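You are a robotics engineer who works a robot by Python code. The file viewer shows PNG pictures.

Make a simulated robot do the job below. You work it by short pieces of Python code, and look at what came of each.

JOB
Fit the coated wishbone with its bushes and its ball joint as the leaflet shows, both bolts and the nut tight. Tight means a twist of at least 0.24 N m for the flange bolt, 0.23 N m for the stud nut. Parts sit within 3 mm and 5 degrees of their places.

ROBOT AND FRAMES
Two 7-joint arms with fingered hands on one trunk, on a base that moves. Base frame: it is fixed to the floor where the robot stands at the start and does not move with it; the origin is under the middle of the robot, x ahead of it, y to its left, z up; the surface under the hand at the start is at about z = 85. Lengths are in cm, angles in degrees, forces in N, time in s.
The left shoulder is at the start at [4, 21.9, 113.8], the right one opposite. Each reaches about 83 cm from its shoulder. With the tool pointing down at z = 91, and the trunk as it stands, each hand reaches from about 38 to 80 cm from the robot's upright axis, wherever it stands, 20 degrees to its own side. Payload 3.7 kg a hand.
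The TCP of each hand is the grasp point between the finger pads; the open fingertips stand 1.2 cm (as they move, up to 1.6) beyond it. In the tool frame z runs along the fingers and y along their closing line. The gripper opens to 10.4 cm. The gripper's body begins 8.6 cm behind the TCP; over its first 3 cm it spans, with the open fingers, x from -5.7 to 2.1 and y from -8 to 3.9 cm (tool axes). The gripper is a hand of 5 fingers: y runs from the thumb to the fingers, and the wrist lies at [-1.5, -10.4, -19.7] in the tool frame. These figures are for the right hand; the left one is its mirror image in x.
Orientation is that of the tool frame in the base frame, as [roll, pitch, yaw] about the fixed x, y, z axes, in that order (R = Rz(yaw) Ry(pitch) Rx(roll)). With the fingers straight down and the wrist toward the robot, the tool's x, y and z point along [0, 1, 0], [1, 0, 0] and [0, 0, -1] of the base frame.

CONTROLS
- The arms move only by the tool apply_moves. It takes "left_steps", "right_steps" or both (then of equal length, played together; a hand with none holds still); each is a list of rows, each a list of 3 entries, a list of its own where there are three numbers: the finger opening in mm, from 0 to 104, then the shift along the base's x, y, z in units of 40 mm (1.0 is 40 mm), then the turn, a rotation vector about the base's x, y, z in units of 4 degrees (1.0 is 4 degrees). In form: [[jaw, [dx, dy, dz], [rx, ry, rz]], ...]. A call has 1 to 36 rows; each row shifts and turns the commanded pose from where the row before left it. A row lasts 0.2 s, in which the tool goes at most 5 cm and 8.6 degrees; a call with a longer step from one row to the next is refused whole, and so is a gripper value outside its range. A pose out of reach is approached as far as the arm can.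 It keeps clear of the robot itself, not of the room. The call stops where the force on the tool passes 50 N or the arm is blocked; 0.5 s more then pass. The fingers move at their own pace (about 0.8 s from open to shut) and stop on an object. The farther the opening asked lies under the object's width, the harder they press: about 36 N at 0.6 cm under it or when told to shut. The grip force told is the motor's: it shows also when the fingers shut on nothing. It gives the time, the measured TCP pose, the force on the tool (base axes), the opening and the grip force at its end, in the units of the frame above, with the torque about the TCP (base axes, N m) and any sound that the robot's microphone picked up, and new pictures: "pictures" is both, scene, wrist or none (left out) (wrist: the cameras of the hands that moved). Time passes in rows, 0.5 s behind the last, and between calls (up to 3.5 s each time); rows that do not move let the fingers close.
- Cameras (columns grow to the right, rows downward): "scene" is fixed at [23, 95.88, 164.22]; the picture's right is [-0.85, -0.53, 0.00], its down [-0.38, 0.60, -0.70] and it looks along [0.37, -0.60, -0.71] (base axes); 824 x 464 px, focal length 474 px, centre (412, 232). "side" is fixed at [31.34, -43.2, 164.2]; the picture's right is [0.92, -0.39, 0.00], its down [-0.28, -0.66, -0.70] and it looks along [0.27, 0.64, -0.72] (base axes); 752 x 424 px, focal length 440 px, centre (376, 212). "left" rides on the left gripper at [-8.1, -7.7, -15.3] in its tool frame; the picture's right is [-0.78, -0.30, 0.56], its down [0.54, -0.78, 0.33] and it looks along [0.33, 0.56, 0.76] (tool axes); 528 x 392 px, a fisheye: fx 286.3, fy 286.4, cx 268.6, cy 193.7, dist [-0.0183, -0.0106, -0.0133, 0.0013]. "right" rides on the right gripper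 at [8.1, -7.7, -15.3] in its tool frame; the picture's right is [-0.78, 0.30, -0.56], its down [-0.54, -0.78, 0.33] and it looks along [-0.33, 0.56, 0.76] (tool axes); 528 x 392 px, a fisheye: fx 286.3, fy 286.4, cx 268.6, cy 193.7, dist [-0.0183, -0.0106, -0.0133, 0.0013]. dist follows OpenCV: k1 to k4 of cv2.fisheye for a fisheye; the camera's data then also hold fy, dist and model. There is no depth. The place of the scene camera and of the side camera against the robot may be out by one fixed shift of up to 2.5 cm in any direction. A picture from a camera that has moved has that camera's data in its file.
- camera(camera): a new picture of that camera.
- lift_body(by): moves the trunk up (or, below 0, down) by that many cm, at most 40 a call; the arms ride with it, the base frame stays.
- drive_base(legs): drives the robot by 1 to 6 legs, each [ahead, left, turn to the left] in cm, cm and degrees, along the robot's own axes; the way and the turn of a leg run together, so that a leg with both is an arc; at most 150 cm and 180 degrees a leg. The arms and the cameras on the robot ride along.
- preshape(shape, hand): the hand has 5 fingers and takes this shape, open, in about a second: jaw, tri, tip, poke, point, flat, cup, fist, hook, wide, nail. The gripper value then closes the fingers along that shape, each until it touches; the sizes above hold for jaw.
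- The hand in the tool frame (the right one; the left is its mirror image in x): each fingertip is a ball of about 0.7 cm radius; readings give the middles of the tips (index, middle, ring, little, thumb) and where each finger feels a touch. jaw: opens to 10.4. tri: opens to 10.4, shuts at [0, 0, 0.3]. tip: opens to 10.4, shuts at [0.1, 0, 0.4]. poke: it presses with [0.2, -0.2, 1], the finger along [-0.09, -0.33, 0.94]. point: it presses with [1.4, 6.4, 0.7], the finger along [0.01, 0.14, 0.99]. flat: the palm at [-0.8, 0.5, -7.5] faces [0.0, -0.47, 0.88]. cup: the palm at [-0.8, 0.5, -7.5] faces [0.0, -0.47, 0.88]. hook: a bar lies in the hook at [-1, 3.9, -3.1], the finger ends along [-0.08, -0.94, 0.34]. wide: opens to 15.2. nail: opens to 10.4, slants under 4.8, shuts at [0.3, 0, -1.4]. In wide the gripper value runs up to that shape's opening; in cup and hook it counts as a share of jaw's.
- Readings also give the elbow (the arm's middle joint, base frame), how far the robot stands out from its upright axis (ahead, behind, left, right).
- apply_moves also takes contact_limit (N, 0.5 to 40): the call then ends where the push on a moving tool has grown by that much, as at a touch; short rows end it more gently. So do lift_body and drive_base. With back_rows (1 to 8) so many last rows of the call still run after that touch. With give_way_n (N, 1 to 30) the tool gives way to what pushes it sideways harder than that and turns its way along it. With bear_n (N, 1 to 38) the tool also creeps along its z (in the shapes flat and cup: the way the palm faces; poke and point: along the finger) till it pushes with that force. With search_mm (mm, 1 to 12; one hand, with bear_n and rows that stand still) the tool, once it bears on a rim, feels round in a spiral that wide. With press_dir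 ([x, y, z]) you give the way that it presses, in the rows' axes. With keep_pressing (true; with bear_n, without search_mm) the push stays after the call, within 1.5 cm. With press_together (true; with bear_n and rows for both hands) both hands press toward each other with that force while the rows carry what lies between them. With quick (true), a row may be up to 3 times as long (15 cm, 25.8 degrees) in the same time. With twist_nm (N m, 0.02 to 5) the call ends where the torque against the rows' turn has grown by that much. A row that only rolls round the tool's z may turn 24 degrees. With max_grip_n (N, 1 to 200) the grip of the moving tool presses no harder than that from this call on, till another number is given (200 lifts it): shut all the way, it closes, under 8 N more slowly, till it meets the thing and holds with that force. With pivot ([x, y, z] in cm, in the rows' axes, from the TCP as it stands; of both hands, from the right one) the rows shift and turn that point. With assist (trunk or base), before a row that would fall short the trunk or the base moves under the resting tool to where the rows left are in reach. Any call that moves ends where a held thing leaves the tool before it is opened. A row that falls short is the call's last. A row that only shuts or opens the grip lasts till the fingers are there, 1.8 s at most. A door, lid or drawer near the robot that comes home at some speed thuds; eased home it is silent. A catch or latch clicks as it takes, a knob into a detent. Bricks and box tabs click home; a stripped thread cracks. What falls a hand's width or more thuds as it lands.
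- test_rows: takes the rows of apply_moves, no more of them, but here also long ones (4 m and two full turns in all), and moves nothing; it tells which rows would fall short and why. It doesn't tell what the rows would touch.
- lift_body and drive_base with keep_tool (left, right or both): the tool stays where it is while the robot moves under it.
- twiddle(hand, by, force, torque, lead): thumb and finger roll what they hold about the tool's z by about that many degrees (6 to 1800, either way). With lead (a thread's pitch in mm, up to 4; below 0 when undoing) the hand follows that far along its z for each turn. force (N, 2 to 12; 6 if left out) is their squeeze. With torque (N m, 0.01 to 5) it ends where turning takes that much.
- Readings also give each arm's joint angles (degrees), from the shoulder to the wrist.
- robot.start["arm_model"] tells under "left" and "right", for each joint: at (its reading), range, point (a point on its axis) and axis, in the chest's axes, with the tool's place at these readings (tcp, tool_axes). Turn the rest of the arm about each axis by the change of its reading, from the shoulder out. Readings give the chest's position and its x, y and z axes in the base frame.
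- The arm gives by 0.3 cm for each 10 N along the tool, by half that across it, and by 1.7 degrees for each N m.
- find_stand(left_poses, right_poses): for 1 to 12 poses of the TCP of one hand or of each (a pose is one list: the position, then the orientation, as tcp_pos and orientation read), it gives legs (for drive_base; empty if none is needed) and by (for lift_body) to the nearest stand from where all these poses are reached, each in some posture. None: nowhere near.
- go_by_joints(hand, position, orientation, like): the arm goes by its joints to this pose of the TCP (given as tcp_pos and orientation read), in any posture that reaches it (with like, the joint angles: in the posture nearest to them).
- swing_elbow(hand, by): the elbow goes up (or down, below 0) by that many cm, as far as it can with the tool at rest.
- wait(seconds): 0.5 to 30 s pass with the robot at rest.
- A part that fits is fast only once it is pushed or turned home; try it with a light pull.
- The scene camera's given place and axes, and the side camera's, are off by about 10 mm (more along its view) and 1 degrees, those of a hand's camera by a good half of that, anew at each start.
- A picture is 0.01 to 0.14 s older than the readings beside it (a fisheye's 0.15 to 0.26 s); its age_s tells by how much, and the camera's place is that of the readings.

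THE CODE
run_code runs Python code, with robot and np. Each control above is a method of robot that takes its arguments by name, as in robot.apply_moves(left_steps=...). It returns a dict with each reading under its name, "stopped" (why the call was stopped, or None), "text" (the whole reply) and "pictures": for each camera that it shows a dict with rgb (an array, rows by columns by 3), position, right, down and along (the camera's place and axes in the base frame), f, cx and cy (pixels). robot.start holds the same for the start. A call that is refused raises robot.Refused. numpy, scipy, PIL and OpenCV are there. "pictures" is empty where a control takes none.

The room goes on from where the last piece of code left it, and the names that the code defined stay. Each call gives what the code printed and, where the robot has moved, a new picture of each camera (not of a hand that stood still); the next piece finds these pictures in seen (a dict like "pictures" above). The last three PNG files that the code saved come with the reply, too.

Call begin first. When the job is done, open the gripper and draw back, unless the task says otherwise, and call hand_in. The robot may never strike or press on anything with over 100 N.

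Request:
begin()

```text
The code runs in /workdir/runs/start0.
time_s: 0.0
left_tcp_pos: [47.37, 29.08, 113.87]
left_orientation: [-179.9, 0.2, 90.0]
left_ft_force: [0.1, -0.5, 0.0]
left_ft_torque: [0.0, 0.03, -0.01]
left_opening: 10.38
left_grip_force: 0.0
left_shape: jaw
left_fingertips: [[-0.6, 5.87, 0.36], [1.12, 5.95, 0.44], [2.82, 5.94, 0.05], [4.29, 5.76, -1.96], [-0.03, -5.82, 0.29]]
left_joint angles: [79.7, 50.6, -33.3, 107.8, 66.6, -112.6, 37.9]
left_elbow: [24.73, 45.84, 111.64]
right_tcp_pos: [59.66, -8.08, 115.61]
right_orientation: [-179.9, 0.0, 89.9]
right_ft_force: [0.2, -0.6, -0.6]
right_ft_torque: [0.0, -0.02, 0.03]
right_opening: 10.35
right_grip_force: 0.0
right_shape: jaw
right_fingertips: [[0.52, 5.74, 0.26], [-1.12, 5.91, 0.36], [-2.79, 5.85, 0.0], [-4.36, 5.71, -1.87], [-0.04, -5.84, 0.19]]
right_joint angles: [100.8, 17.9, -64.0, 73.2, -119.0, 97.9, -132.5]
right_elbow: [33.86, -30.02, 120.54]
trunk travel left (down, up): [-37.5, 9.6]
robot x, y, heading: [0.15, -0.02, -0.3]
stands out: [67.3, 35.9, 53.8, 37.6]
chest position: [0.27, 0.12, 113.83]
chest axes: [[1.0, 0.0, -0.0026], [0.0, 1.0, -0.0011], [0.0026, 0.0011, 1.0]]
at 0 s; pictures: scene, right, left, side
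```

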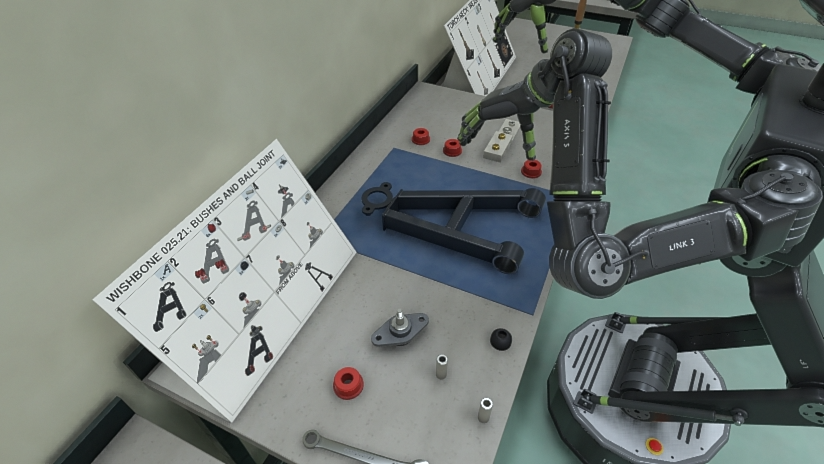

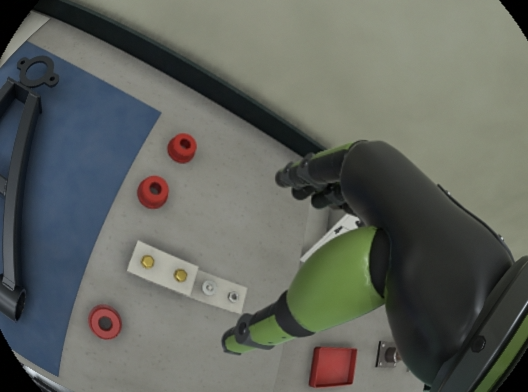

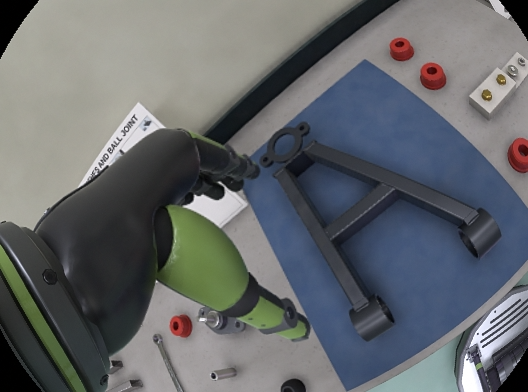

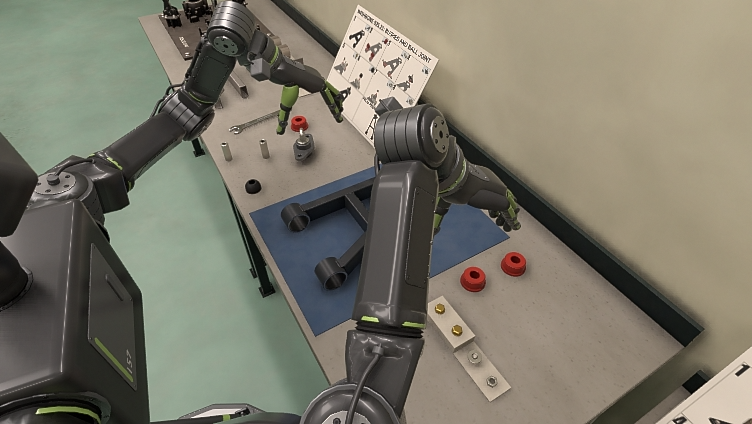

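```python
import os, cv2, json
from PIL import Image
print(os.getcwd(), os.listdir('.'))
S=robot.start
print(S.keys())
for k,p in S['pictures'].items():
    print(k,{a:(b if a!='rgb' else b.shape) for a,b in p.items()})
print(S['arm_model'])
def save(img,name,scale=1):
    if scale!=1: img=cv2.resize(img,None,fx=scale,fy=scale,interpolation=cv2.INTER_CUBIC)
    Image.fromarray(img).save(name)
sc=S['pictures']['scene']['rgb']
save(sc[130:430,85:365],'a.png',4)
save(sc[100:464,290:570],'b.png',3)
```

```text
/workdir/runs/start0 ['now.json', '.link', '.new', '.mark', '.shown', 'printed.txt', 'pics']
dict_keys(['stopped', 'text', 'time_s', 'left_tcp_pos', 'left_orientation', 'left_ft_force', 'left_ft_torque', 'left_opening', 'left_grip_force', 'left_shape', 'left_fingertips', 'left_joint angles', 'left_elbow', 'right_tcp_pos', 'right_orientation', 'right_ft_force', 'right_ft_torque', 'right_opening', 'right_grip_force', 'right_shape', 'right_fingertips', 'right_joint angles', 'right_elbow', 'trunk travel left (down, up)', 'robot x, y, heading', 'stands out', 'chest position', 'chest axes', 'pictures', 'arm_model'])
scene {'position': array([ 23.  ,  95.88, 164.22]), 'right': array([-0.8486, -0.529 ,  0.    ]), 'down': array([-0.3763,  0.6037, -0.7028]), 'along': array([ 0.3718, -0.5964, -0.7114]), 'f': 474.0, 'cx': 412.0, 'cy': 232.0, 'age_s': 0.046, 'rgb': (464, 824, 3)}
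right {'position': array([5.2060e+01, 7.0000e-02, 1.3099e+02]), 'right': array([ 0.2973, -0.7757,  0.5568]), 'down': array([-0.7778, -0.535 , -0.3299]), 'along': array([ 0.5538, -0.335 , -0.7624]), 'f': 286.3, 'cx': 268.6, 'cy': 193.7, 'fy': 286.4, 'dist': array([-0.0183, -0.0106, -0.0133,  0.0013]), 'model': 'fisheye', 'age_s': 0.226, 'rgb': (392, 528, 3)}
left {'position': array([ 39.82,  20.8 , 129.14]), 'right': array([-0.2959, -0.7757, -0.5574]), 'down': array([-0.7757,  0.5356, -0.3335]), 'along': array([ 0.5574,  0.3338, -0.7603]), 'f': 286.3, 'cx': 268.6, 'cy': 193.7, 'fy': 286.4, 'dist': array([-0.0183, -0.0106, -0.0133,  0.0013]), 'model': 'fisheye', 'age_s': 0.156, 'rgb': (392, 528, 3)}
side {'position': array([ 31.34, -43.2 , 164.2 ]), 'right': array([ 0.9214, -0.3887,  0.    ]), 'down': array([-0.2783, -0.6597, -0.6982]), 'along': array([ 0.2714,  0.6433, -0.716 ]), 'f': 439.5, 'cx': 376.0, 'cy': 212.0, 'age_s': 0.047, 'rgb': (424, 752, 3)}
{'left': {'at': [79.7, 50.63, -33.25, 107.8, 66.58, -112.63, 37.93], 'range': [[-66.0, 170.0], [-23.0, 147.0], [-147.0, 147.0], [2.0, 144.0], [-164.0, 164.0], [-115.0, 115.0], [-172.0, 172.0]], 'point': [[3.71, 14.94, 0.08], [3.71, 21.79, 0.09], [9.65, 29.15, -0.96], [24.65, 45.62, -1.93], [29.43, 41.55, 5.31], [36.33, 30.24, 20.16], [39.66, 30.24, 15.78]], 'axis': [[0.0, -1.0, -0.0011], [0.1763, -0.0011, 0.9843], [-0.6244, -0.7731, 0.111], [0.5397, -0.5298, -0.6543], [-0.3467, 0.5683, -0.7462], [-0.4894, -0.7883, -0.373], [-0.6052, -0.001, 0.7961]], 'slides': [False, False, False, False, False, False, False], 'tcp': [46.86, 28.76, 0.48], 'tool_axes': [[0.0, 1.0, 0.0012], [1.0, 0.0, 0.0042], [0.0042, 0.0012, -1.0]]}, 'right': {'at': [100.82, 17.91, -64.01, 73.19, -119.03, 97.91, -132.54], 'range': [[-66.0, 170.0], [-23.0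, 147.0], [-147.0, 147.0], [2.0, 144.0], [-164.0, 164.0], [-115.0, 115.0], [-172.0, 172.0]], 'point': [[3.71, -15.18, 0.05], [3.71, -22.04, 0.04], [12.6, -24.97, 1.76], [33.72, -30.09, 6.75], [39.61, -24.34, 11.64], [48.57, -9.82, 21.9], [51.9, -9.81, 17.52]], 'axis': [[0.0, -1.0, -0.0011], [0.1903, 0.0011, -0.9817], [0.9341, -0.3077, 0.1807], [-0.3034, -0.418, 0.8563], [0.4501, 0.7293, 0.5154], [-0.5871, 0.6765, -0.4445], [0.6045, 0.0012, -0.7966]], 'slides': [False, False, False, False, False, False, False], 'tcp': [59.08, -8.29, 2.21], 'tool_axes': [[-0.0002, 1.0, 0.0013], [1.0, 0.0002, 0.0033], [0.0033, 0.0013, -1.0]]}}
at 0 s; pictures: a.png, b.png
```

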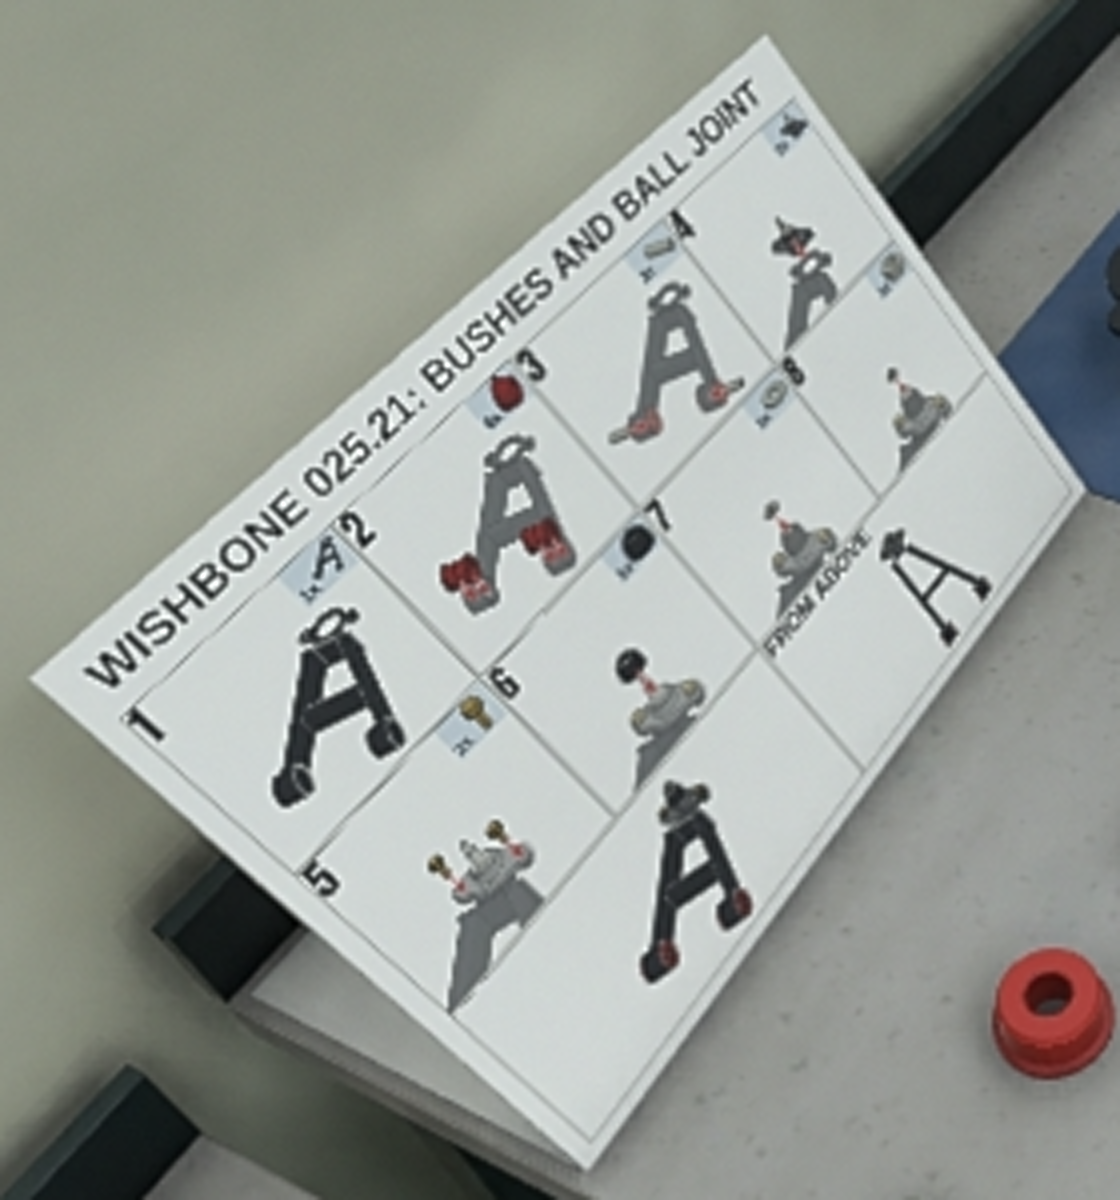

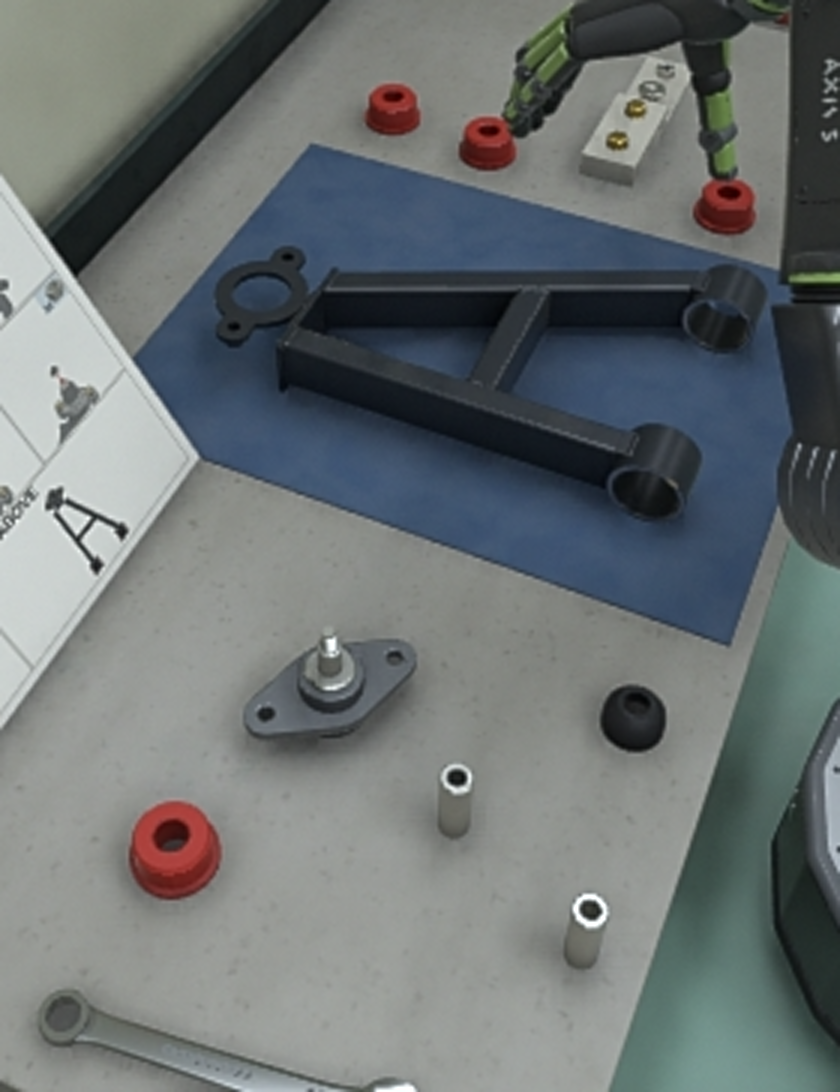

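```python
lib = r'''
import numpy as np, cv2, os, pickle
from PIL import Image
from scipy.spatial.transform import Rotation as Rot
np.set_printoptions(precision=2, suppress=True, linewidth=160)
def save(img,name,scale=1):
    if scale!=1: img=cv2.resize(img,None,fx=scale,fy=scale,interpolation=cv2.INTER_CUBIC)
    Image.fromarray(img).save(name)
def camR(p): 
    M=np.array([p['right'],p['down'],p['along']],float).T
    U,_,Vt=np.linalg.svd(M); return U@Vt
def ray(p,uv):
    u,v=uv
    if p.get('model')=='fisheye':
        x=(u-p['cx'])/p['f']; y=(v-p['cy'])/p['fy']; td=np.hypot(x,y); k=p['dist']; t=td
        for _ in range(20):
            t=td/(1+k[0]*t**2+k[1]*t**4+k[2]*t**6+k[3]*t**8)
        d=np.array([x/td*np.sin(t),y/td*np.sin(t),np.cos(t)]) if td>1e-9 else np.array([0,0,1.])
    else:
        d=np.array([(u-p['cx'])/p['f'],(v-p['cy'])/p['f'],1.]); d/=np.linalg.norm(d)
    return camR(p)@d
def proj(p,X):
    X=np.asarray(X,float); sh=X.shape; X=X.reshape(-1,3)
    c=(X-p['position'])@camR(p)
    if p.get('model')=='fisheye':
        r=np.hypot(c[:,0],c[:,1])+1e-12; t=np.arctan2(r,c[:,2]); k=p['dist']
        td=t*(1+k[0]*t**2+k[1]*t**4+k[2]*t**6+k[3]*t**8)
        uv=np.stack([p['cx']+p['f']*td*c[:,0]/r,p['cy']+p['fy']*td*c[:,1]/r],1)
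    else:
        uv=np.stack([p['cx']+p['f']*c[:,0]/c[:,2],p['cy']+p['f']*c[:,1]/c[:,2]],1)
    return uv.reshape(sh[:-1]+(2,))
def onz(p,uv,z=85.):
    d=ray(p,uv); o=np.asarray(p['position'],float); return o+d*(z-o[2])/d[2]
def tri(obs):
    A=np.zeros((3,3)); b=np.zeros(3)
    for p,uv in obs:
        d=ray(p,uv); M=np.eye(3)-np.outer(d,d); A+=M; b+=M@p['position']
    X=np.linalg.solve(A,b)
    return X,[float(np.linalg.norm(proj(p,X)-np.array(uv)).round(1)) for p,uv in obs]
def plane_view(p,o,ex,ey,w,h,s=30):
    # o top-left, ex right, ey down; s px/cm
    uu,vv=np.meshgrid(np.arange(int(w*s))/s,np.arange(int(h*s))/s)
    X=np.asarray(o,float)+uu[...,None]*np.asarray(ex,float)+vv[...,None]*np.asarray(ey,float)
    m=proj(p,X).astype(np.float32)
    return cv2.remap(p['rgb'],m[...,0],m[...,1],cv2.INTER_CUBIC)
def top_view(p,cx,cy,z,w=20,h=None,s=40,grid=1,gain=1.0):
    # up = +x, left=+y
    h=h or w
    im=plane_view(p,[cx+h/2,cy+w/2,z],[0,-1,0],[-1,0,0],w,h,s)
    if gain!=1: im=(255*(im/255.)**(1/gain)).clip(0,255).astype(np.uint8)
    if grid:
        for y in np.arange(np.ceil((cy-w/2)/grid)*grid,cy+w/2,grid):
            u=int(round((cy+w/2-y)*s)); cv2.line(im,(u,0),(u,10),(255,255,0),1); cv2.putText(im,'%g'%round(y,1),(u-10,22),0,0.38,(255,255,0),1)
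            for x in np.arange(np.ceil((cx-h/2)/grid)*grid,cx+h/2,grid):
                v=int(round((cx+h/2-x)*s)); cv2.circle(im,(u,v),1,(0,255,255),-1)
        for x in np.arange(np.ceil((cx-h/2)/grid)*grid,cx+h/2,grid):
            v=int(round((cx+h/2-x)*s)); cv2.line(im,(0,v),(10,v),(255,255,0),1); cv2.putText(im,'%g'%round(x,1),(12,v+4),0,0.38,(255,255,0),1)
    return im
def crop(p,u,v,r=40,s=8,gain=1.0,step=10,marks=()):
    img=p['rgb'] if isinstance(p,dict) else p
    ru,rv=(r,r) if np.isscalar(r) else r
    u0=int(round(u-ru)); v0=int(round(v-rv))
    M=np.array([[s,0,-u0*s],[0,s,-v0*s]],float)
    im=cv2.warpAffine(img,M,(int(2*ru*s),int(2*rv*s)),flags=cv2.INTER_CUBIC)
    if gain!=1: im=(255*(im/255.)**(1/gain)).clip(0,255).astype(np.uint8)
    if step:
        for a in range((u0//step+1)*step,u0+int(2*ru),step):
            x=int((a-u0)*s); cv2.line(im,(x,0),(x,8),(255,255,0),1); cv2.putText(im,str(a),(x-12,20),0,0.38,(255,255,0),1)
            for b in range((v0//step+1)*step,v0+int(2*rv),step): cv2.circle(im,(x,int((b-v0)*s)),1,(0,255,255),-1)
        for b in range((v0//step+1)*step,v0+int(2*rv),step):
            y=int((b-v0)*s); cv2.line(im,(0,y),(8,y),(255,255,0),1); cv2.putText(im,str(b),(10,y+4),0,0.38,(255,255,0),1)
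    for m in marks:
        m=np.asarray(m,float).reshape(-1,2)
        for q in m:
            c=(int(round((q[0]-u0)*s)),int(round((q[1]-v0)*s)))
            if len(m)==1: cv2.drawMarker(im,c,(255,0,255),cv2.MARKER_CROSS,12,1)
            else: cv2.circle(im,c,1,(255,0,255),-1)
    return im
def eul(o): return Rot.from_euler('xyz',o,degrees=True).as_matrix()
def toeul(R): return Rot.from_matrix(R).as_euler('xyz',degrees=True)
def rv(v): return Rot.from_rotvec(np.radians(np.asarray(v,float))).as_matrix()
def Rz(a): return rv([0,0,a])
def Ry(a): return rv([0,a,0])
def Rx(a): return rv([a,0,0])
DOWN=np.array([[0,1,0],[1,0,0],[0,0,-1.]]).T
'''
open('lib.py','w').write(lib); exec(lib)
P0=S['pictures']
sc=P0['scene']
for n,uv in dict(leafBL=(232,422),leafBR=(356,254),bushL=(348,388),bj=(400,338),sl1=(441,375),sl2=(484,419),boot=(501,343),span=(312,440),eyeL=(505,270),eyeR=(530,214),b1=(421,140),b2=(453,152),b3=(531,172),mat1=(394,148),mat2=(533,315),bench1=(142,381),bench2=(419,82),bench3=(632,37),bench4=(494,463)).items():
    print(n,onz(sc,uv,85))
sd=P0['side']
print(tri([(sc,(277,139)),(sd,(439,59))]), tri([(sc,(93,299)),(sd,(358,5))]))
print(tri([(sc,(421,132)),(sd,(514,258)),(P0['left'],(401,44)),(P0['right'],(184,144))]))
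print(tri([(P0['left'],(401,44)),(P0['right'],(184,144))]))
save(P0['left']['rgb'],'a.png',2);save(P0['right']['rgb'],'b.png',2);save(sd['rgb'],'c.png',2)
```

```text
leafBL [66.33 83.63 85.  ]
leafBR [71.4  42.01 85.  ]
bushL [53.47 68.46 85.  ]
bj [51.19 55.02 85.  ]
sl1 [40.7  57.56 85.  ]
sl2 [30.57 60.74 85.  ]
boot [34.24 45.75 85.  ]
span [52.96 78.8  85.  ]
eyeL [41.07 28.62 85.  ]
eyeR [43.23  8.99 85.  ]
b1 [82.07 -3.82 85.  ]
b2 [71.37 -3.56 85.  ]
b3 [49.27 -6.66 85.  ]
mat1 [86.54  3.64 85.  ]
mat2 [31.47 36.48 85.  ]
bench1 [85.62 86.93 85.  ]
bench2 [100.5  -32.96  85.  ]
bench3 [  47.9  -108.67   85.  ]
bench4 [26.13 66.29 85.  ]
(array([ 85.15,  45.07, 112.84]), [2.0, 1.6]) (array([ 79.85,  85.99, 112.56]), [0.8, 0.4])
(array([80.66, -0.27, 89.85]), [2.3, 3.9, 2.6, 2.5])
(array([80.74,  0.11, 89.36]), [0.1, 0.2])
at 0 s; pictures: a.png, b.png, c.png
```

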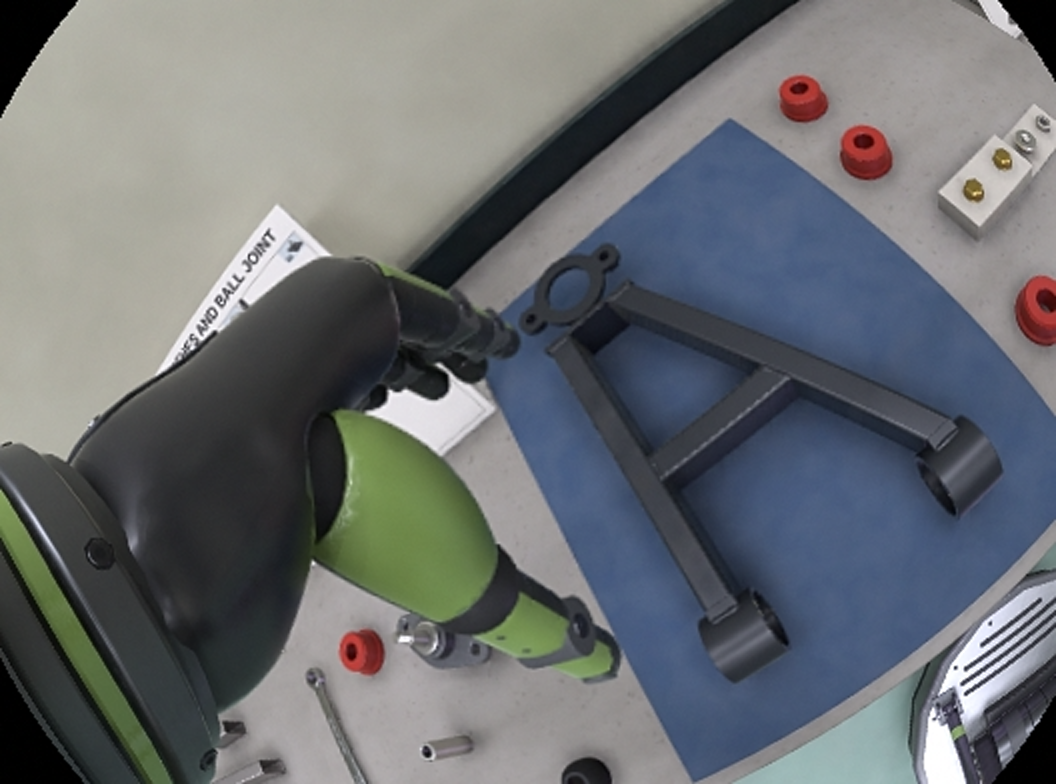

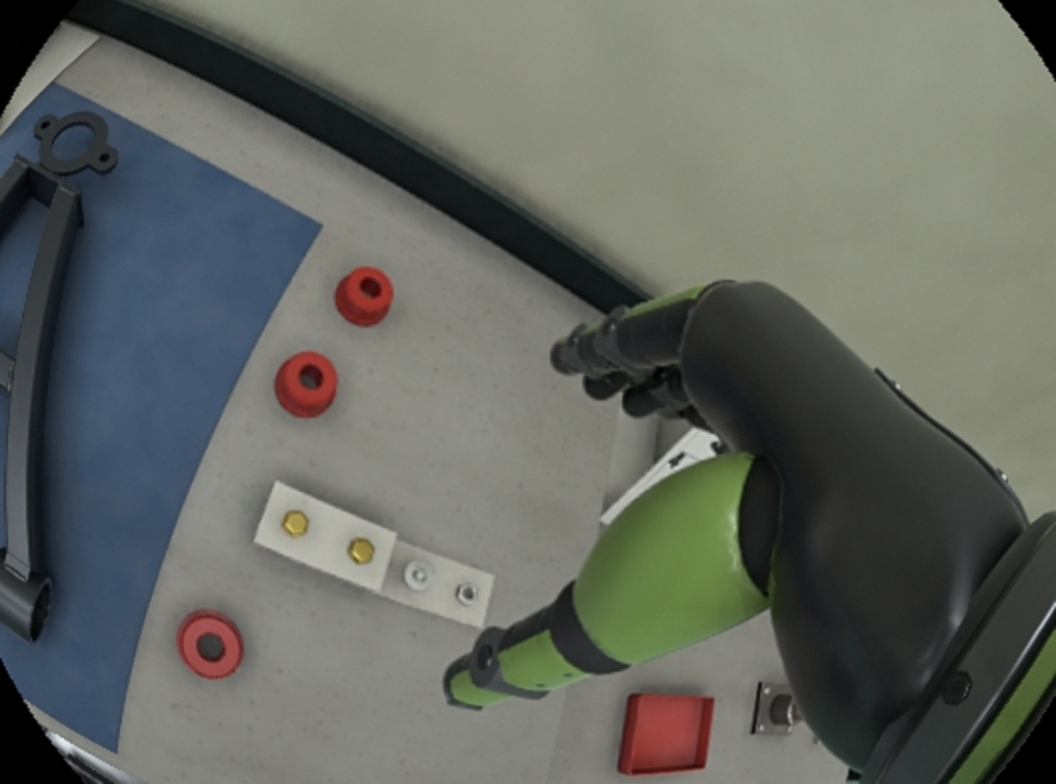

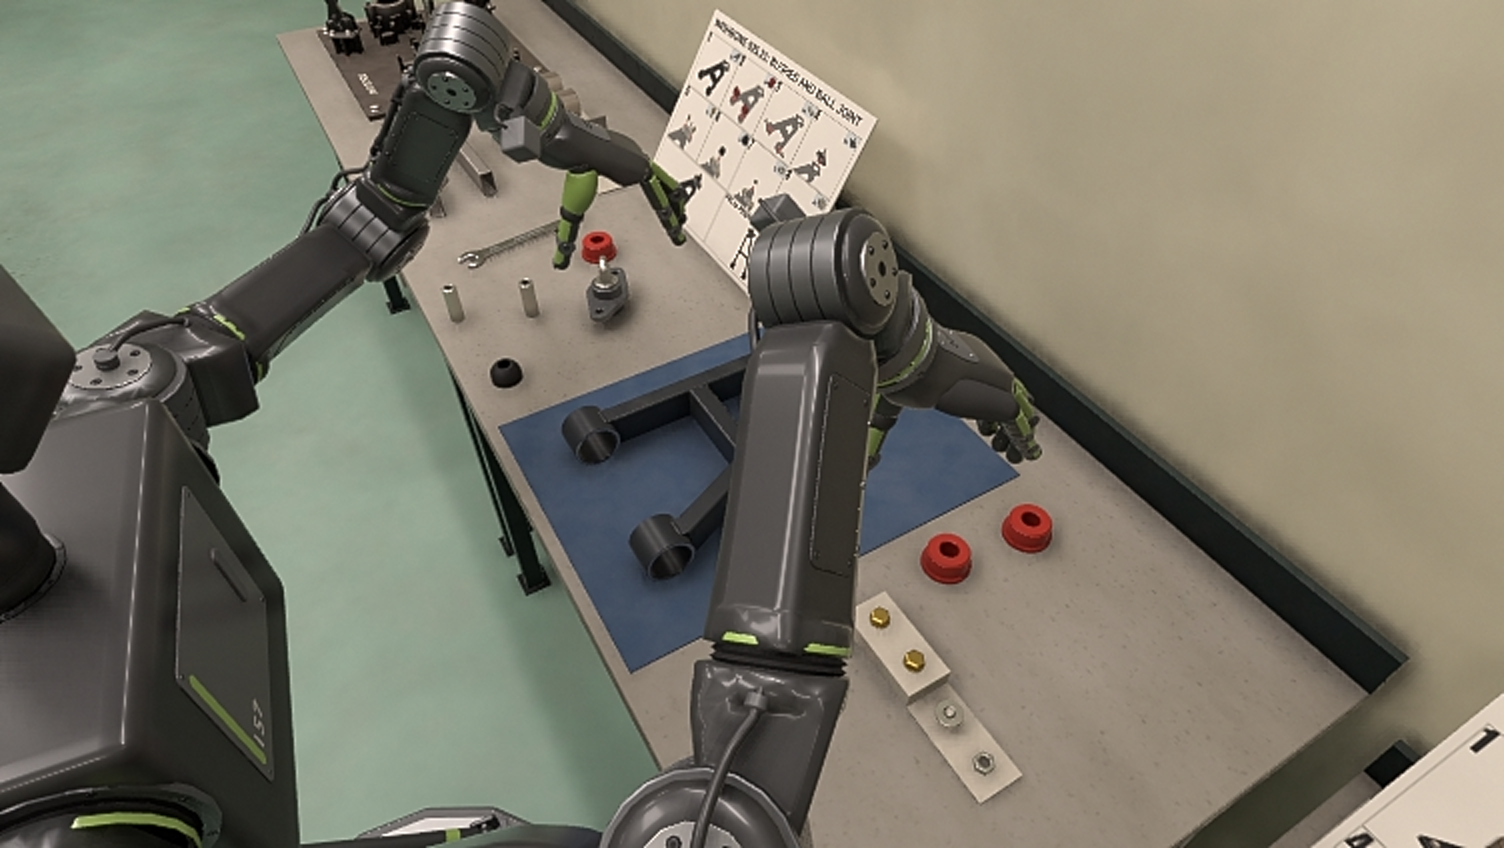

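```python
lib2 = r'''
ST={}
JAW={'left':104,'right':104}
def upd(r):
    for k,v in r.items():
        if k not in('pictures',): ST[k]=v
    return r
def pos(h): return np.array(ST[h+'_tcp_pos'],float)
def ori(h): return eul(ST[h+'_orientation'])
def frc(h): return np.array(ST[h+'_ft_force'],float)
def trq(h): return np.array(ST[h+'_ft_torque'],float)
def tips(h): return pos(h)+np.array(ST[h+'_fingertips'])@ori(h).T
def show(h,tag=''):
    print(tag,h[0].upper(),'p',pos(h),'o',np.array(ST[h+'_orientation']),'F',frc(h),'T',trq(h),'op',ST[h+'_opening'],'g',ST[h+'_grip_force'],'stop:',ST.get('stopped'))
def mkrows(dp,drv,jaw,step=3.0,rstep=7.0,n=None):
    dp=np.asarray(dp,float); drv=np.asarray(drv,float)
    n=n or max(1,int(np.ceil(np.linalg.norm(dp)/step)),int(np.ceil(np.linalg.norm(drv)/rstep)))
    return [[float(jaw),list(map(float,dp/n/4)),list(map(float,drv/n/4))] for _ in range(n)]
def delta(h,p=None,R=None):
    dp=np.zeros(3) if p is None else np.asarray(p,float)-pos(h)
    dr=np.zeros(3) if R is None else np.degrees(Rot.from_matrix(R@ori(h).T).as_rotvec())
    return dp,dr
def run(h,rows,**kw):
    r=None
    for i in range(0,len(rows),36):
        r=upd(robot.apply_moves(**{h+'_steps':rows[i:i+36]},**kw))
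        if r['stopped']: break
    JAW[h]=rows[-1][0]
    return r
def go(h,p=None,R=None,jaw=None,step=3.0,rstep=7.0,v=True,still=0,**kw):
    jaw=JAW[h] if jaw is None else jaw
    dp,dr=delta(h,p,R)
    r=run(h,mkrows(dp,dr,jaw,step,rstep)+[[float(jaw),[0,0,0],[0,0,0]]]*still,**kw)
    if v: show(h)
    return r
def rel(h,dp=(0,0,0),dr=(0,0,0),jaw=None,step=3.0,rstep=7.0,n=None,v=True,still=0,**kw):
    jaw=JAW[h] if jaw is None else jaw
    r=run(h,mkrows(dp,dr,jaw,step,rstep,n)+[[float(jaw),[0,0,0],[0,0,0]]]*still,**kw)
    if v: show(h)
    return r
def grip(h,jaw,n=2,**kw): return rel(h,jaw=jaw,n=n,**kw)
def test(h,*poses):
    rows=[]; p0=pos(h); R0=ori(h)
    for p,R in poses:
        p=p0 if p is None else np.asarray(p,float); R=R0 if R is None else R
        rows+=mkrows(p-p0,np.degrees(Rot.from_matrix(R@R0.T).as_rotvec()),JAW[h],step=8,rstep=25); p0,R0=p,R
    t=robot.test_rows(**{h+'_steps':rows})['text']; print(len(rows),'rows:',t); return t
def cam(n):
    r=robot.camera(camera=n); return r['pictures'][n]
CAMT={'left':(np.array([-8.1,-7.7,-15.3]),np.array([[-0.78,-0.30,0.56],[0.54,-0.78,0.33],[0.33,0.56,0.76]]).T),
      'right':(np.array([8.1,-7.7,-15.3]),np.array([[-0.78,0.30,-0.56],[-0.54,-0.78,0.33],[-0.33,0.56,0.76]]).T)}
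'''
open('lib2.py','w').write(lib2); exec(lib2)
upd(robot.start)
for h in('left','right'):
    p=P0[h]; CAMT[h]=(ori(h).T@(p['position']-pos(h)), ori(h).T@camR(p)); print(CAMT[h])
def lookpose(h,campos,target,uv,Rref):
    p=dict(P0[h]); d_tool=CAMT[h][1]@camR(p).T@ray(p,uv)
    want=np.asarray(target,float)-campos; want/=np.linalg.norm(want)
    cur=Rref@d_tool; ax=np.cross(cur,want); a=np.degrees(np.arctan2(np.linalg.norm(ax),cur@want))
    R=rv(ax/np.linalg.norm(ax)*a)@Rref
    return np.asarray(campos,float)-R@CAMT[h][0],R
pL,RL=lookpose('left',np.array([47,57,116.]),[75.7,64.2,99],(330,150),Rz(30)@DOWN)
print(pL,toeul(RL), RL)
print(pL+np.array(ST['left_fingertips'])@RL.T)
test('left',(pL,RL))
```

```text
(array([ -8.33,  -7.58, -15.23]), array([[-0.77,  0.54,  0.34],
       [-0.29, -0.78,  0.56],
       [ 0.56,  0.33,  0.76]]))
(array([  8.14,  -7.64, -15.37]), array([[-0.78, -0.54, -0.33],
       [ 0.3 , -0.78,  0.56],
       [-0.56,  0.33,  0.76]]))
[ 58.05  66.32 103.76] [156.14  10.89 105.07] [[-0.26  0.86  0.44]
 [ 0.95  0.31 -0.06]
 [-0.19  0.4  -0.9 ]]
[[ 63.42  67.56 105.88]
 [ 63.09  69.21 105.52]
 [ 62.47  70.84 105.54]
 [ 61.07  72.31 107.  ]
 [ 53.15  64.46 101.19]]
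6 rows: every row is in reach
left fingertips at the last pose, as now bent (base frame): [[63.3, 67.4, 106.1], [63.0, 69.0, 105.7], [62.5, 70.7, 105.8], [61.0, 72.1, 107.1], [53.0, 64.3, 101.4]]
at 0 s; pictures: scene, side
```

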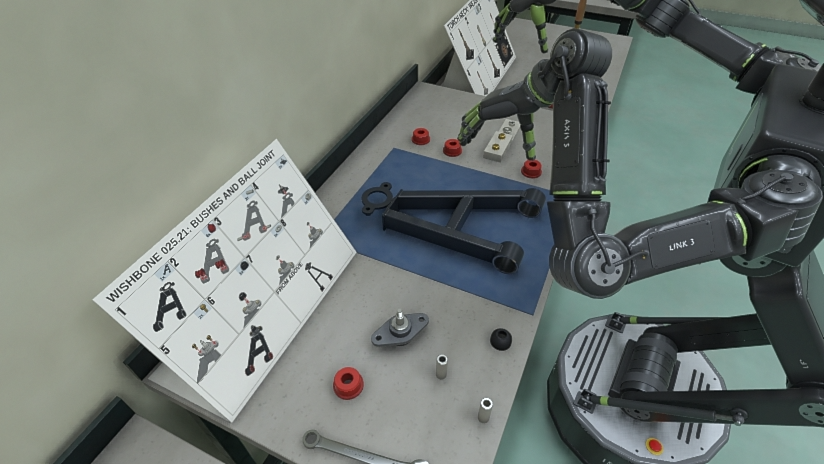

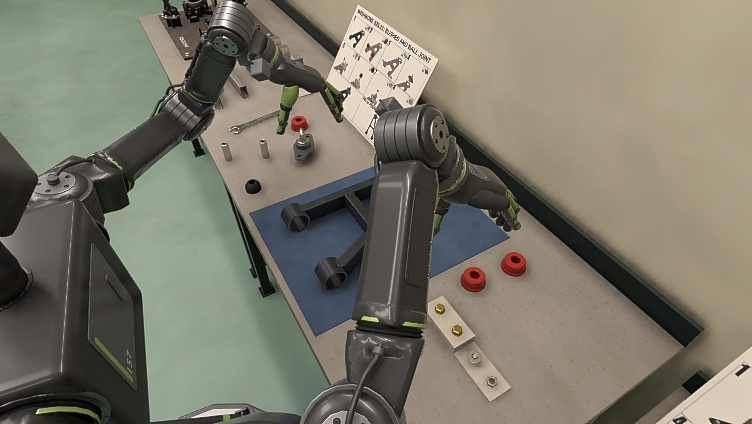

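```python
go('left',pL,RL)
pl=cam('left')
BL=np.array([66.3,83.6,85]);BR=np.array([71.4,42,85]);TR=np.array([85.15,45.07,112.84]);TL=np.array([79.85,86,112.56])
ex=(TR-TL)/np.linalg.norm(TR-TL); ey=(BL-TL)/np.linalg.norm(BL-TL)
save(plane_view(pl,TL-2*ex-2*ey,ex,ey,46,35,30),'a.png')
```

```text
L p [ 57.97  66.27 103.61] o [155.9  10.6 105.2] F [-0.4  0.   0.3] T [ 0.   -0.04  0.01] op 10.37 g 0.1 stop: None
at 4 s; pictures: scene, left, side, a.png
```

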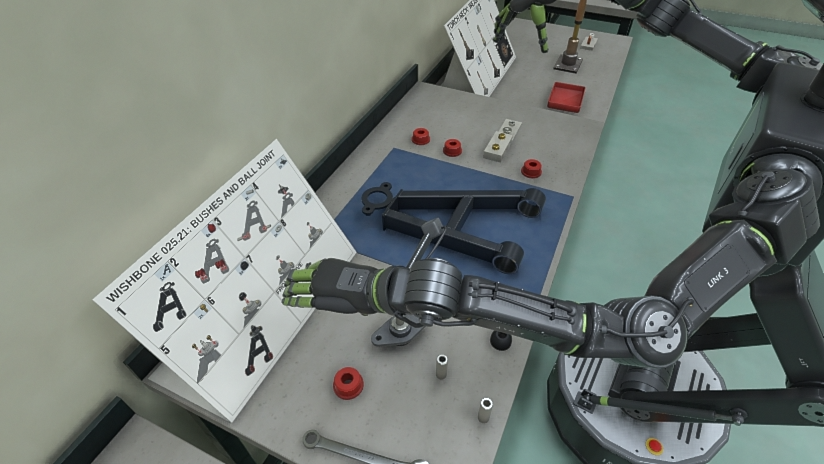

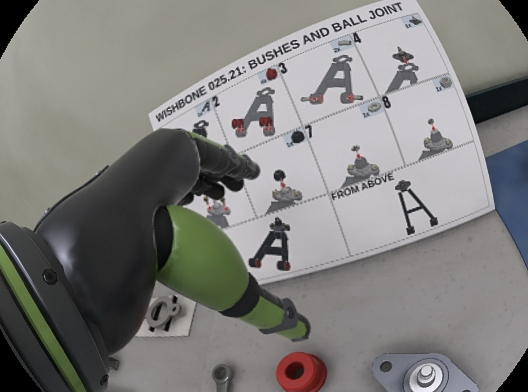

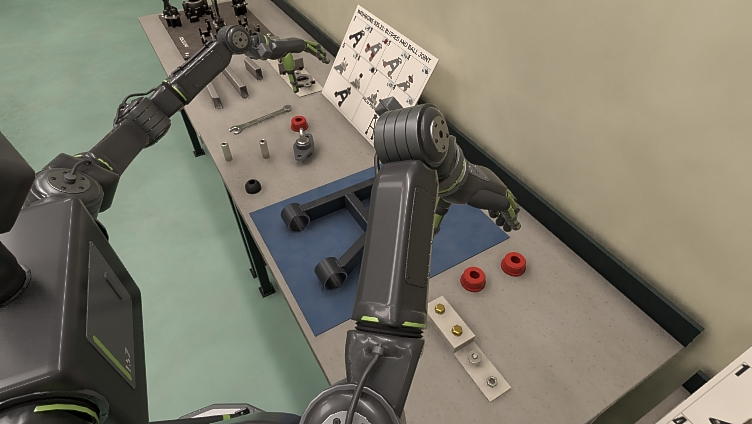

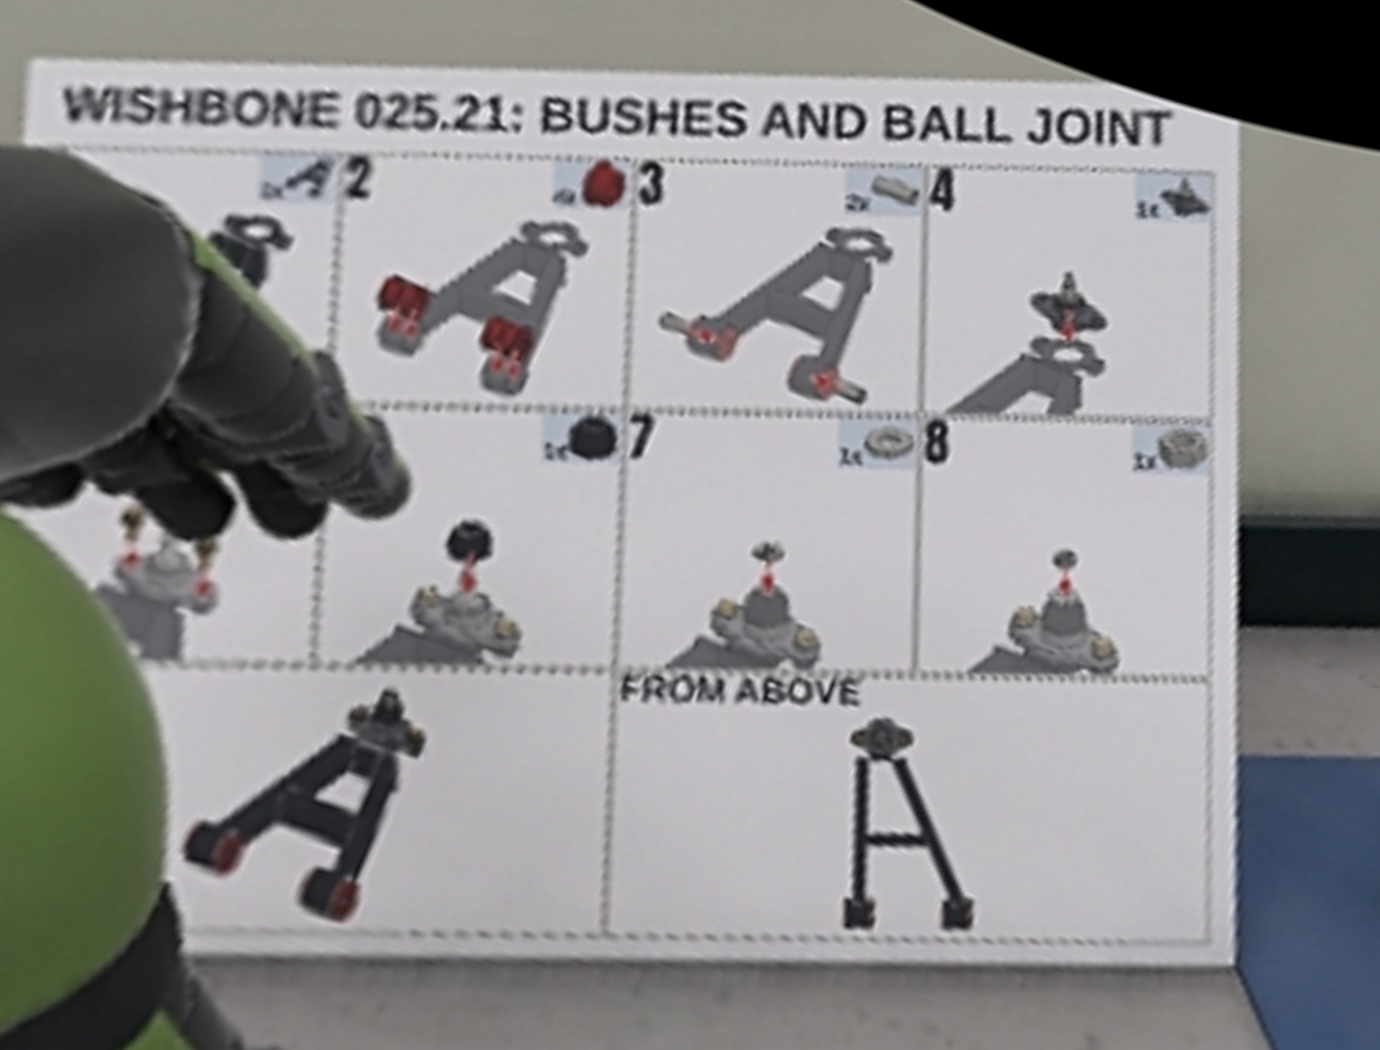

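```python
nrm=np.cross(ey,ex); nrm*=np.sign(-nrm[0]); print(nrm)
def LP(a,b): return TL+a*ex+b*ey
tg=LP(17,8)
pL,RL=lookpose('left',tg+nrm*21+np.array([0,-2,0]),tg,(360,90),Rz(30)@DOWN)
T=pL+np.array(ST['left_fingertips'])@RL.T
print(pL,toeul(RL),T,(T-TL)@nrm)
test('left',(pL,RL))
```

```text
[-0.89 -0.11  0.45]
[ 68.09  75.53 102.16] [160.4    6.99 114.94] [[ 73.38  77.55 103.85]
 [ 72.76  79.14 103.59]
 [ 71.9   80.65 103.74]
 [ 70.43  81.82 105.38]
 [ 63.34  72.98  99.95]] [ 2.8   3.06  3.72  5.63 10.49]
2 rows: left hand would fall short: row 1, 2 (row 1: the arm is stretched; short by 1.7 cm and 1.0 degrees; no clear posture reaches the last pose from here; it does with the base 14.1 cm ahead and 14.1 to the left; with assist the robot looks for a place from which the rows are in reach)
left fingertips at the last pose, as now bent (base frame): [[73.3, 77.4, 104.2], [72.7, 79.0, 103.9], [71.9, 80.5, 104.1], [70.4, 81.7, 105.6], [63.2, 72.8, 100.3]]
at 4 s; pictures: scene, side
```

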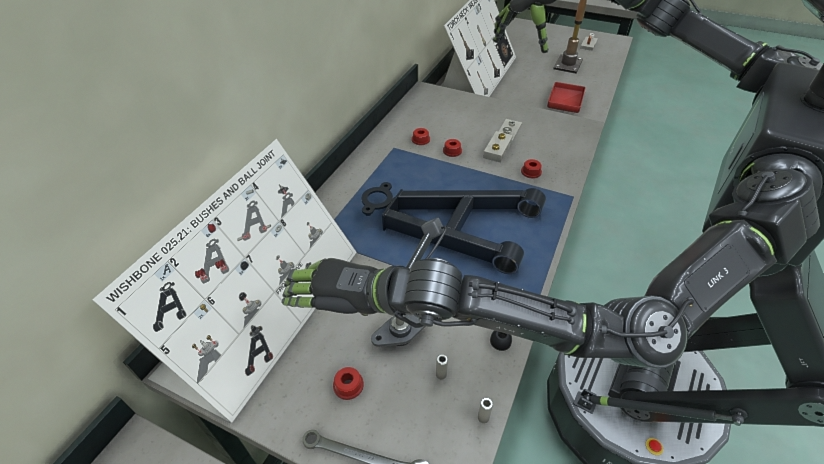

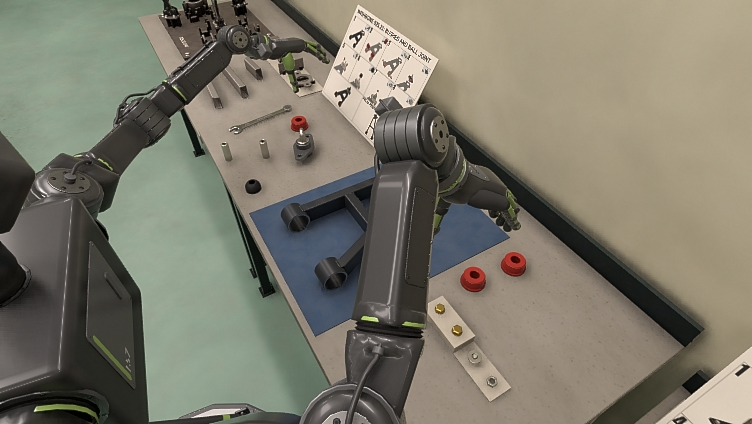

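```python
import time
VIEWS=[]
def snap(h,tag=''):
    r=robot.camera(camera=h); p=dict(r['pictures'][h])
    p['tcp']=pos(h); p['R']=ori(h); p['hand']=h; p['tag']=tag; p['tips']=np.array(ST[h+'_fingertips']); p['base']=ST['robot x, y, heading']
    VIEWS.append(p); return p
r=robot.camera(camera='left'); print(r.keys()); print(r['text'])
p=snap('left','leaf0')
print(p['R'].T@(p['position']-p['tcp']), p['R'].T@camR(p))
for k in range(2):
    r=upd(robot.wait(seconds=0.5)); show('left'); print(r['left_joint angles'],r['chest position'],r['robot x, y, heading'])
    p=snap('left','leaf0'); print(p['position'],p['R'].T@(p['position']-p['tcp']))
VIEWS=VIEWS[-1:]
```

```text
dict_keys(['stopped', 'text', 'taken', 'pictures'])
taken
[ -8.22  -7.53 -15.23] [[-0.78  0.54  0.33]
 [-0.3  -0.78  0.56]
 [ 0.56  0.33  0.76]]
 L p [ 57.98  66.29 103.63] o [155.9  10.6 105.3] F [-0.1  0.1  0. ] T [ 0.02 -0.02  0.01] op 10.37 g 0.1 stop: None
[56.6, 68.3, -24.6, 53.6, 79.3, -49.7, -10.0] [0.34, 0.26, 114.09] [0.15, -0.02, -0.3]
[ 46.92  56.98 115.71] [ -8.18  -7.59 -15.18]
 L p [ 57.97  66.3  103.61] o [156.   10.6 105.3] F [ 0.  -0.4 -0.1] T [-0.03  0.    0.  ] op 10.37 g 0.1 stop: None
[56.6, 68.3, -24.6, 53.5, 79.3, -49.8, -10.0] [0.34, 0.26, 114.09] [0.15, -0.02, -0.3]
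[ 46.92  56.98 115.6 ] [ -8.18  -7.64 -15.08]
at 5 s; pictures: scene, side
```

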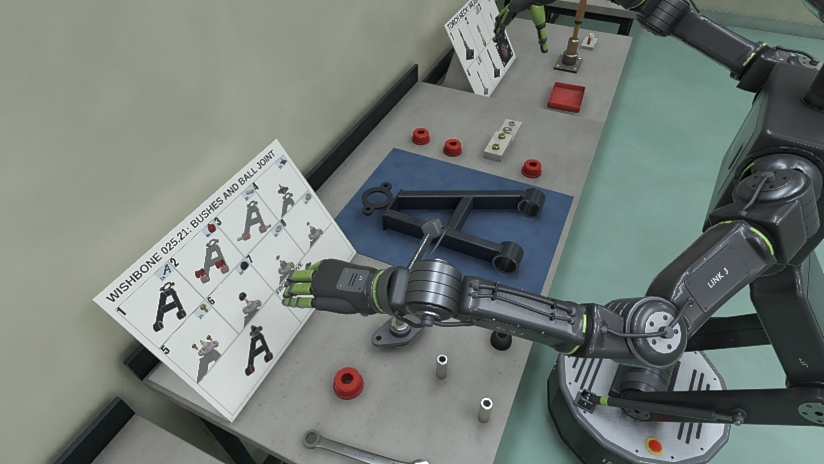

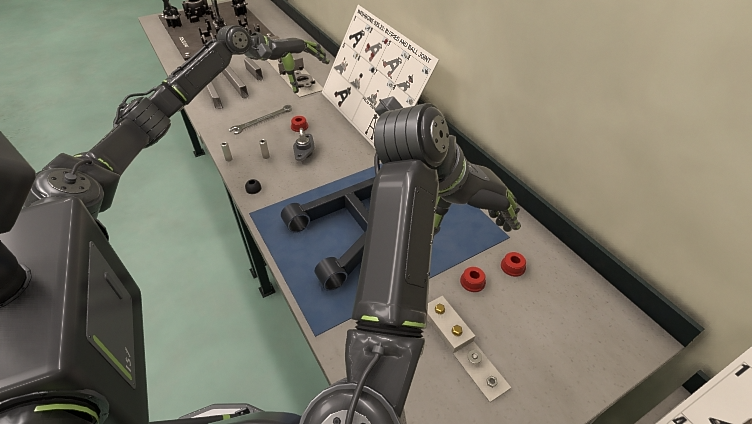

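```python
go('left',[48,40,112],Rz(10)@DOWN)
sd=cam('side'); sc=cam('scene')
for uv in[(266,291),(253,274),(198,152)]: print(onz(sd,uv,0))
for uv in[(547,385),(565,335),(610,316),(720,385),(728,430)]: print(onz(sc,uv,0),onz(sc,uv,20))
for uv in[(494,463),(550,270),(632,37)]: print(onz(sc,uv,85))
for uv in[(330,380),(250,230),(139,17)]: print(onz(sd,uv,85))
save(crop(sd,230,260,(110,130),4,gain=1.6,step=20),'a.png')
```

```text
L p [ 47.84  39.76 112.13] o [180.    0.1 100. ] F [-0.3 -0.9 -0.6] T [-0.01  0.01  0.01] op 10.37 g 0.1 stop: None
[29.53 78.17  0.  ]
[26.15 89.66  0.  ]
[ 14.46 192.46   0.  ]
[24.51 -0.77  0.  ] [24.33 11.   20.  ]
[ 26.06 -24.98  -0.  ] [ 25.69 -10.26  20.  ]
[ 13.3  -43.68   0.  ] [ 14.48 -26.68  20.  ]
[-29.7  -34.56   0.  ] [-23.28 -18.68  20.  ]
[-34.38 -18.     0.  ] [-27.39  -4.13  20.  ]
[26.13 66.29 85.  ]
[32.76 23.44 85.  ]
[  47.9  -108.67   85.  ]
[36.87 -8.41 85.  ]
[30.9  34.21 85.  ]
[ 11.45 180.16  85.  ]
at 8 s; pictures: scene, left, side, a.png
```

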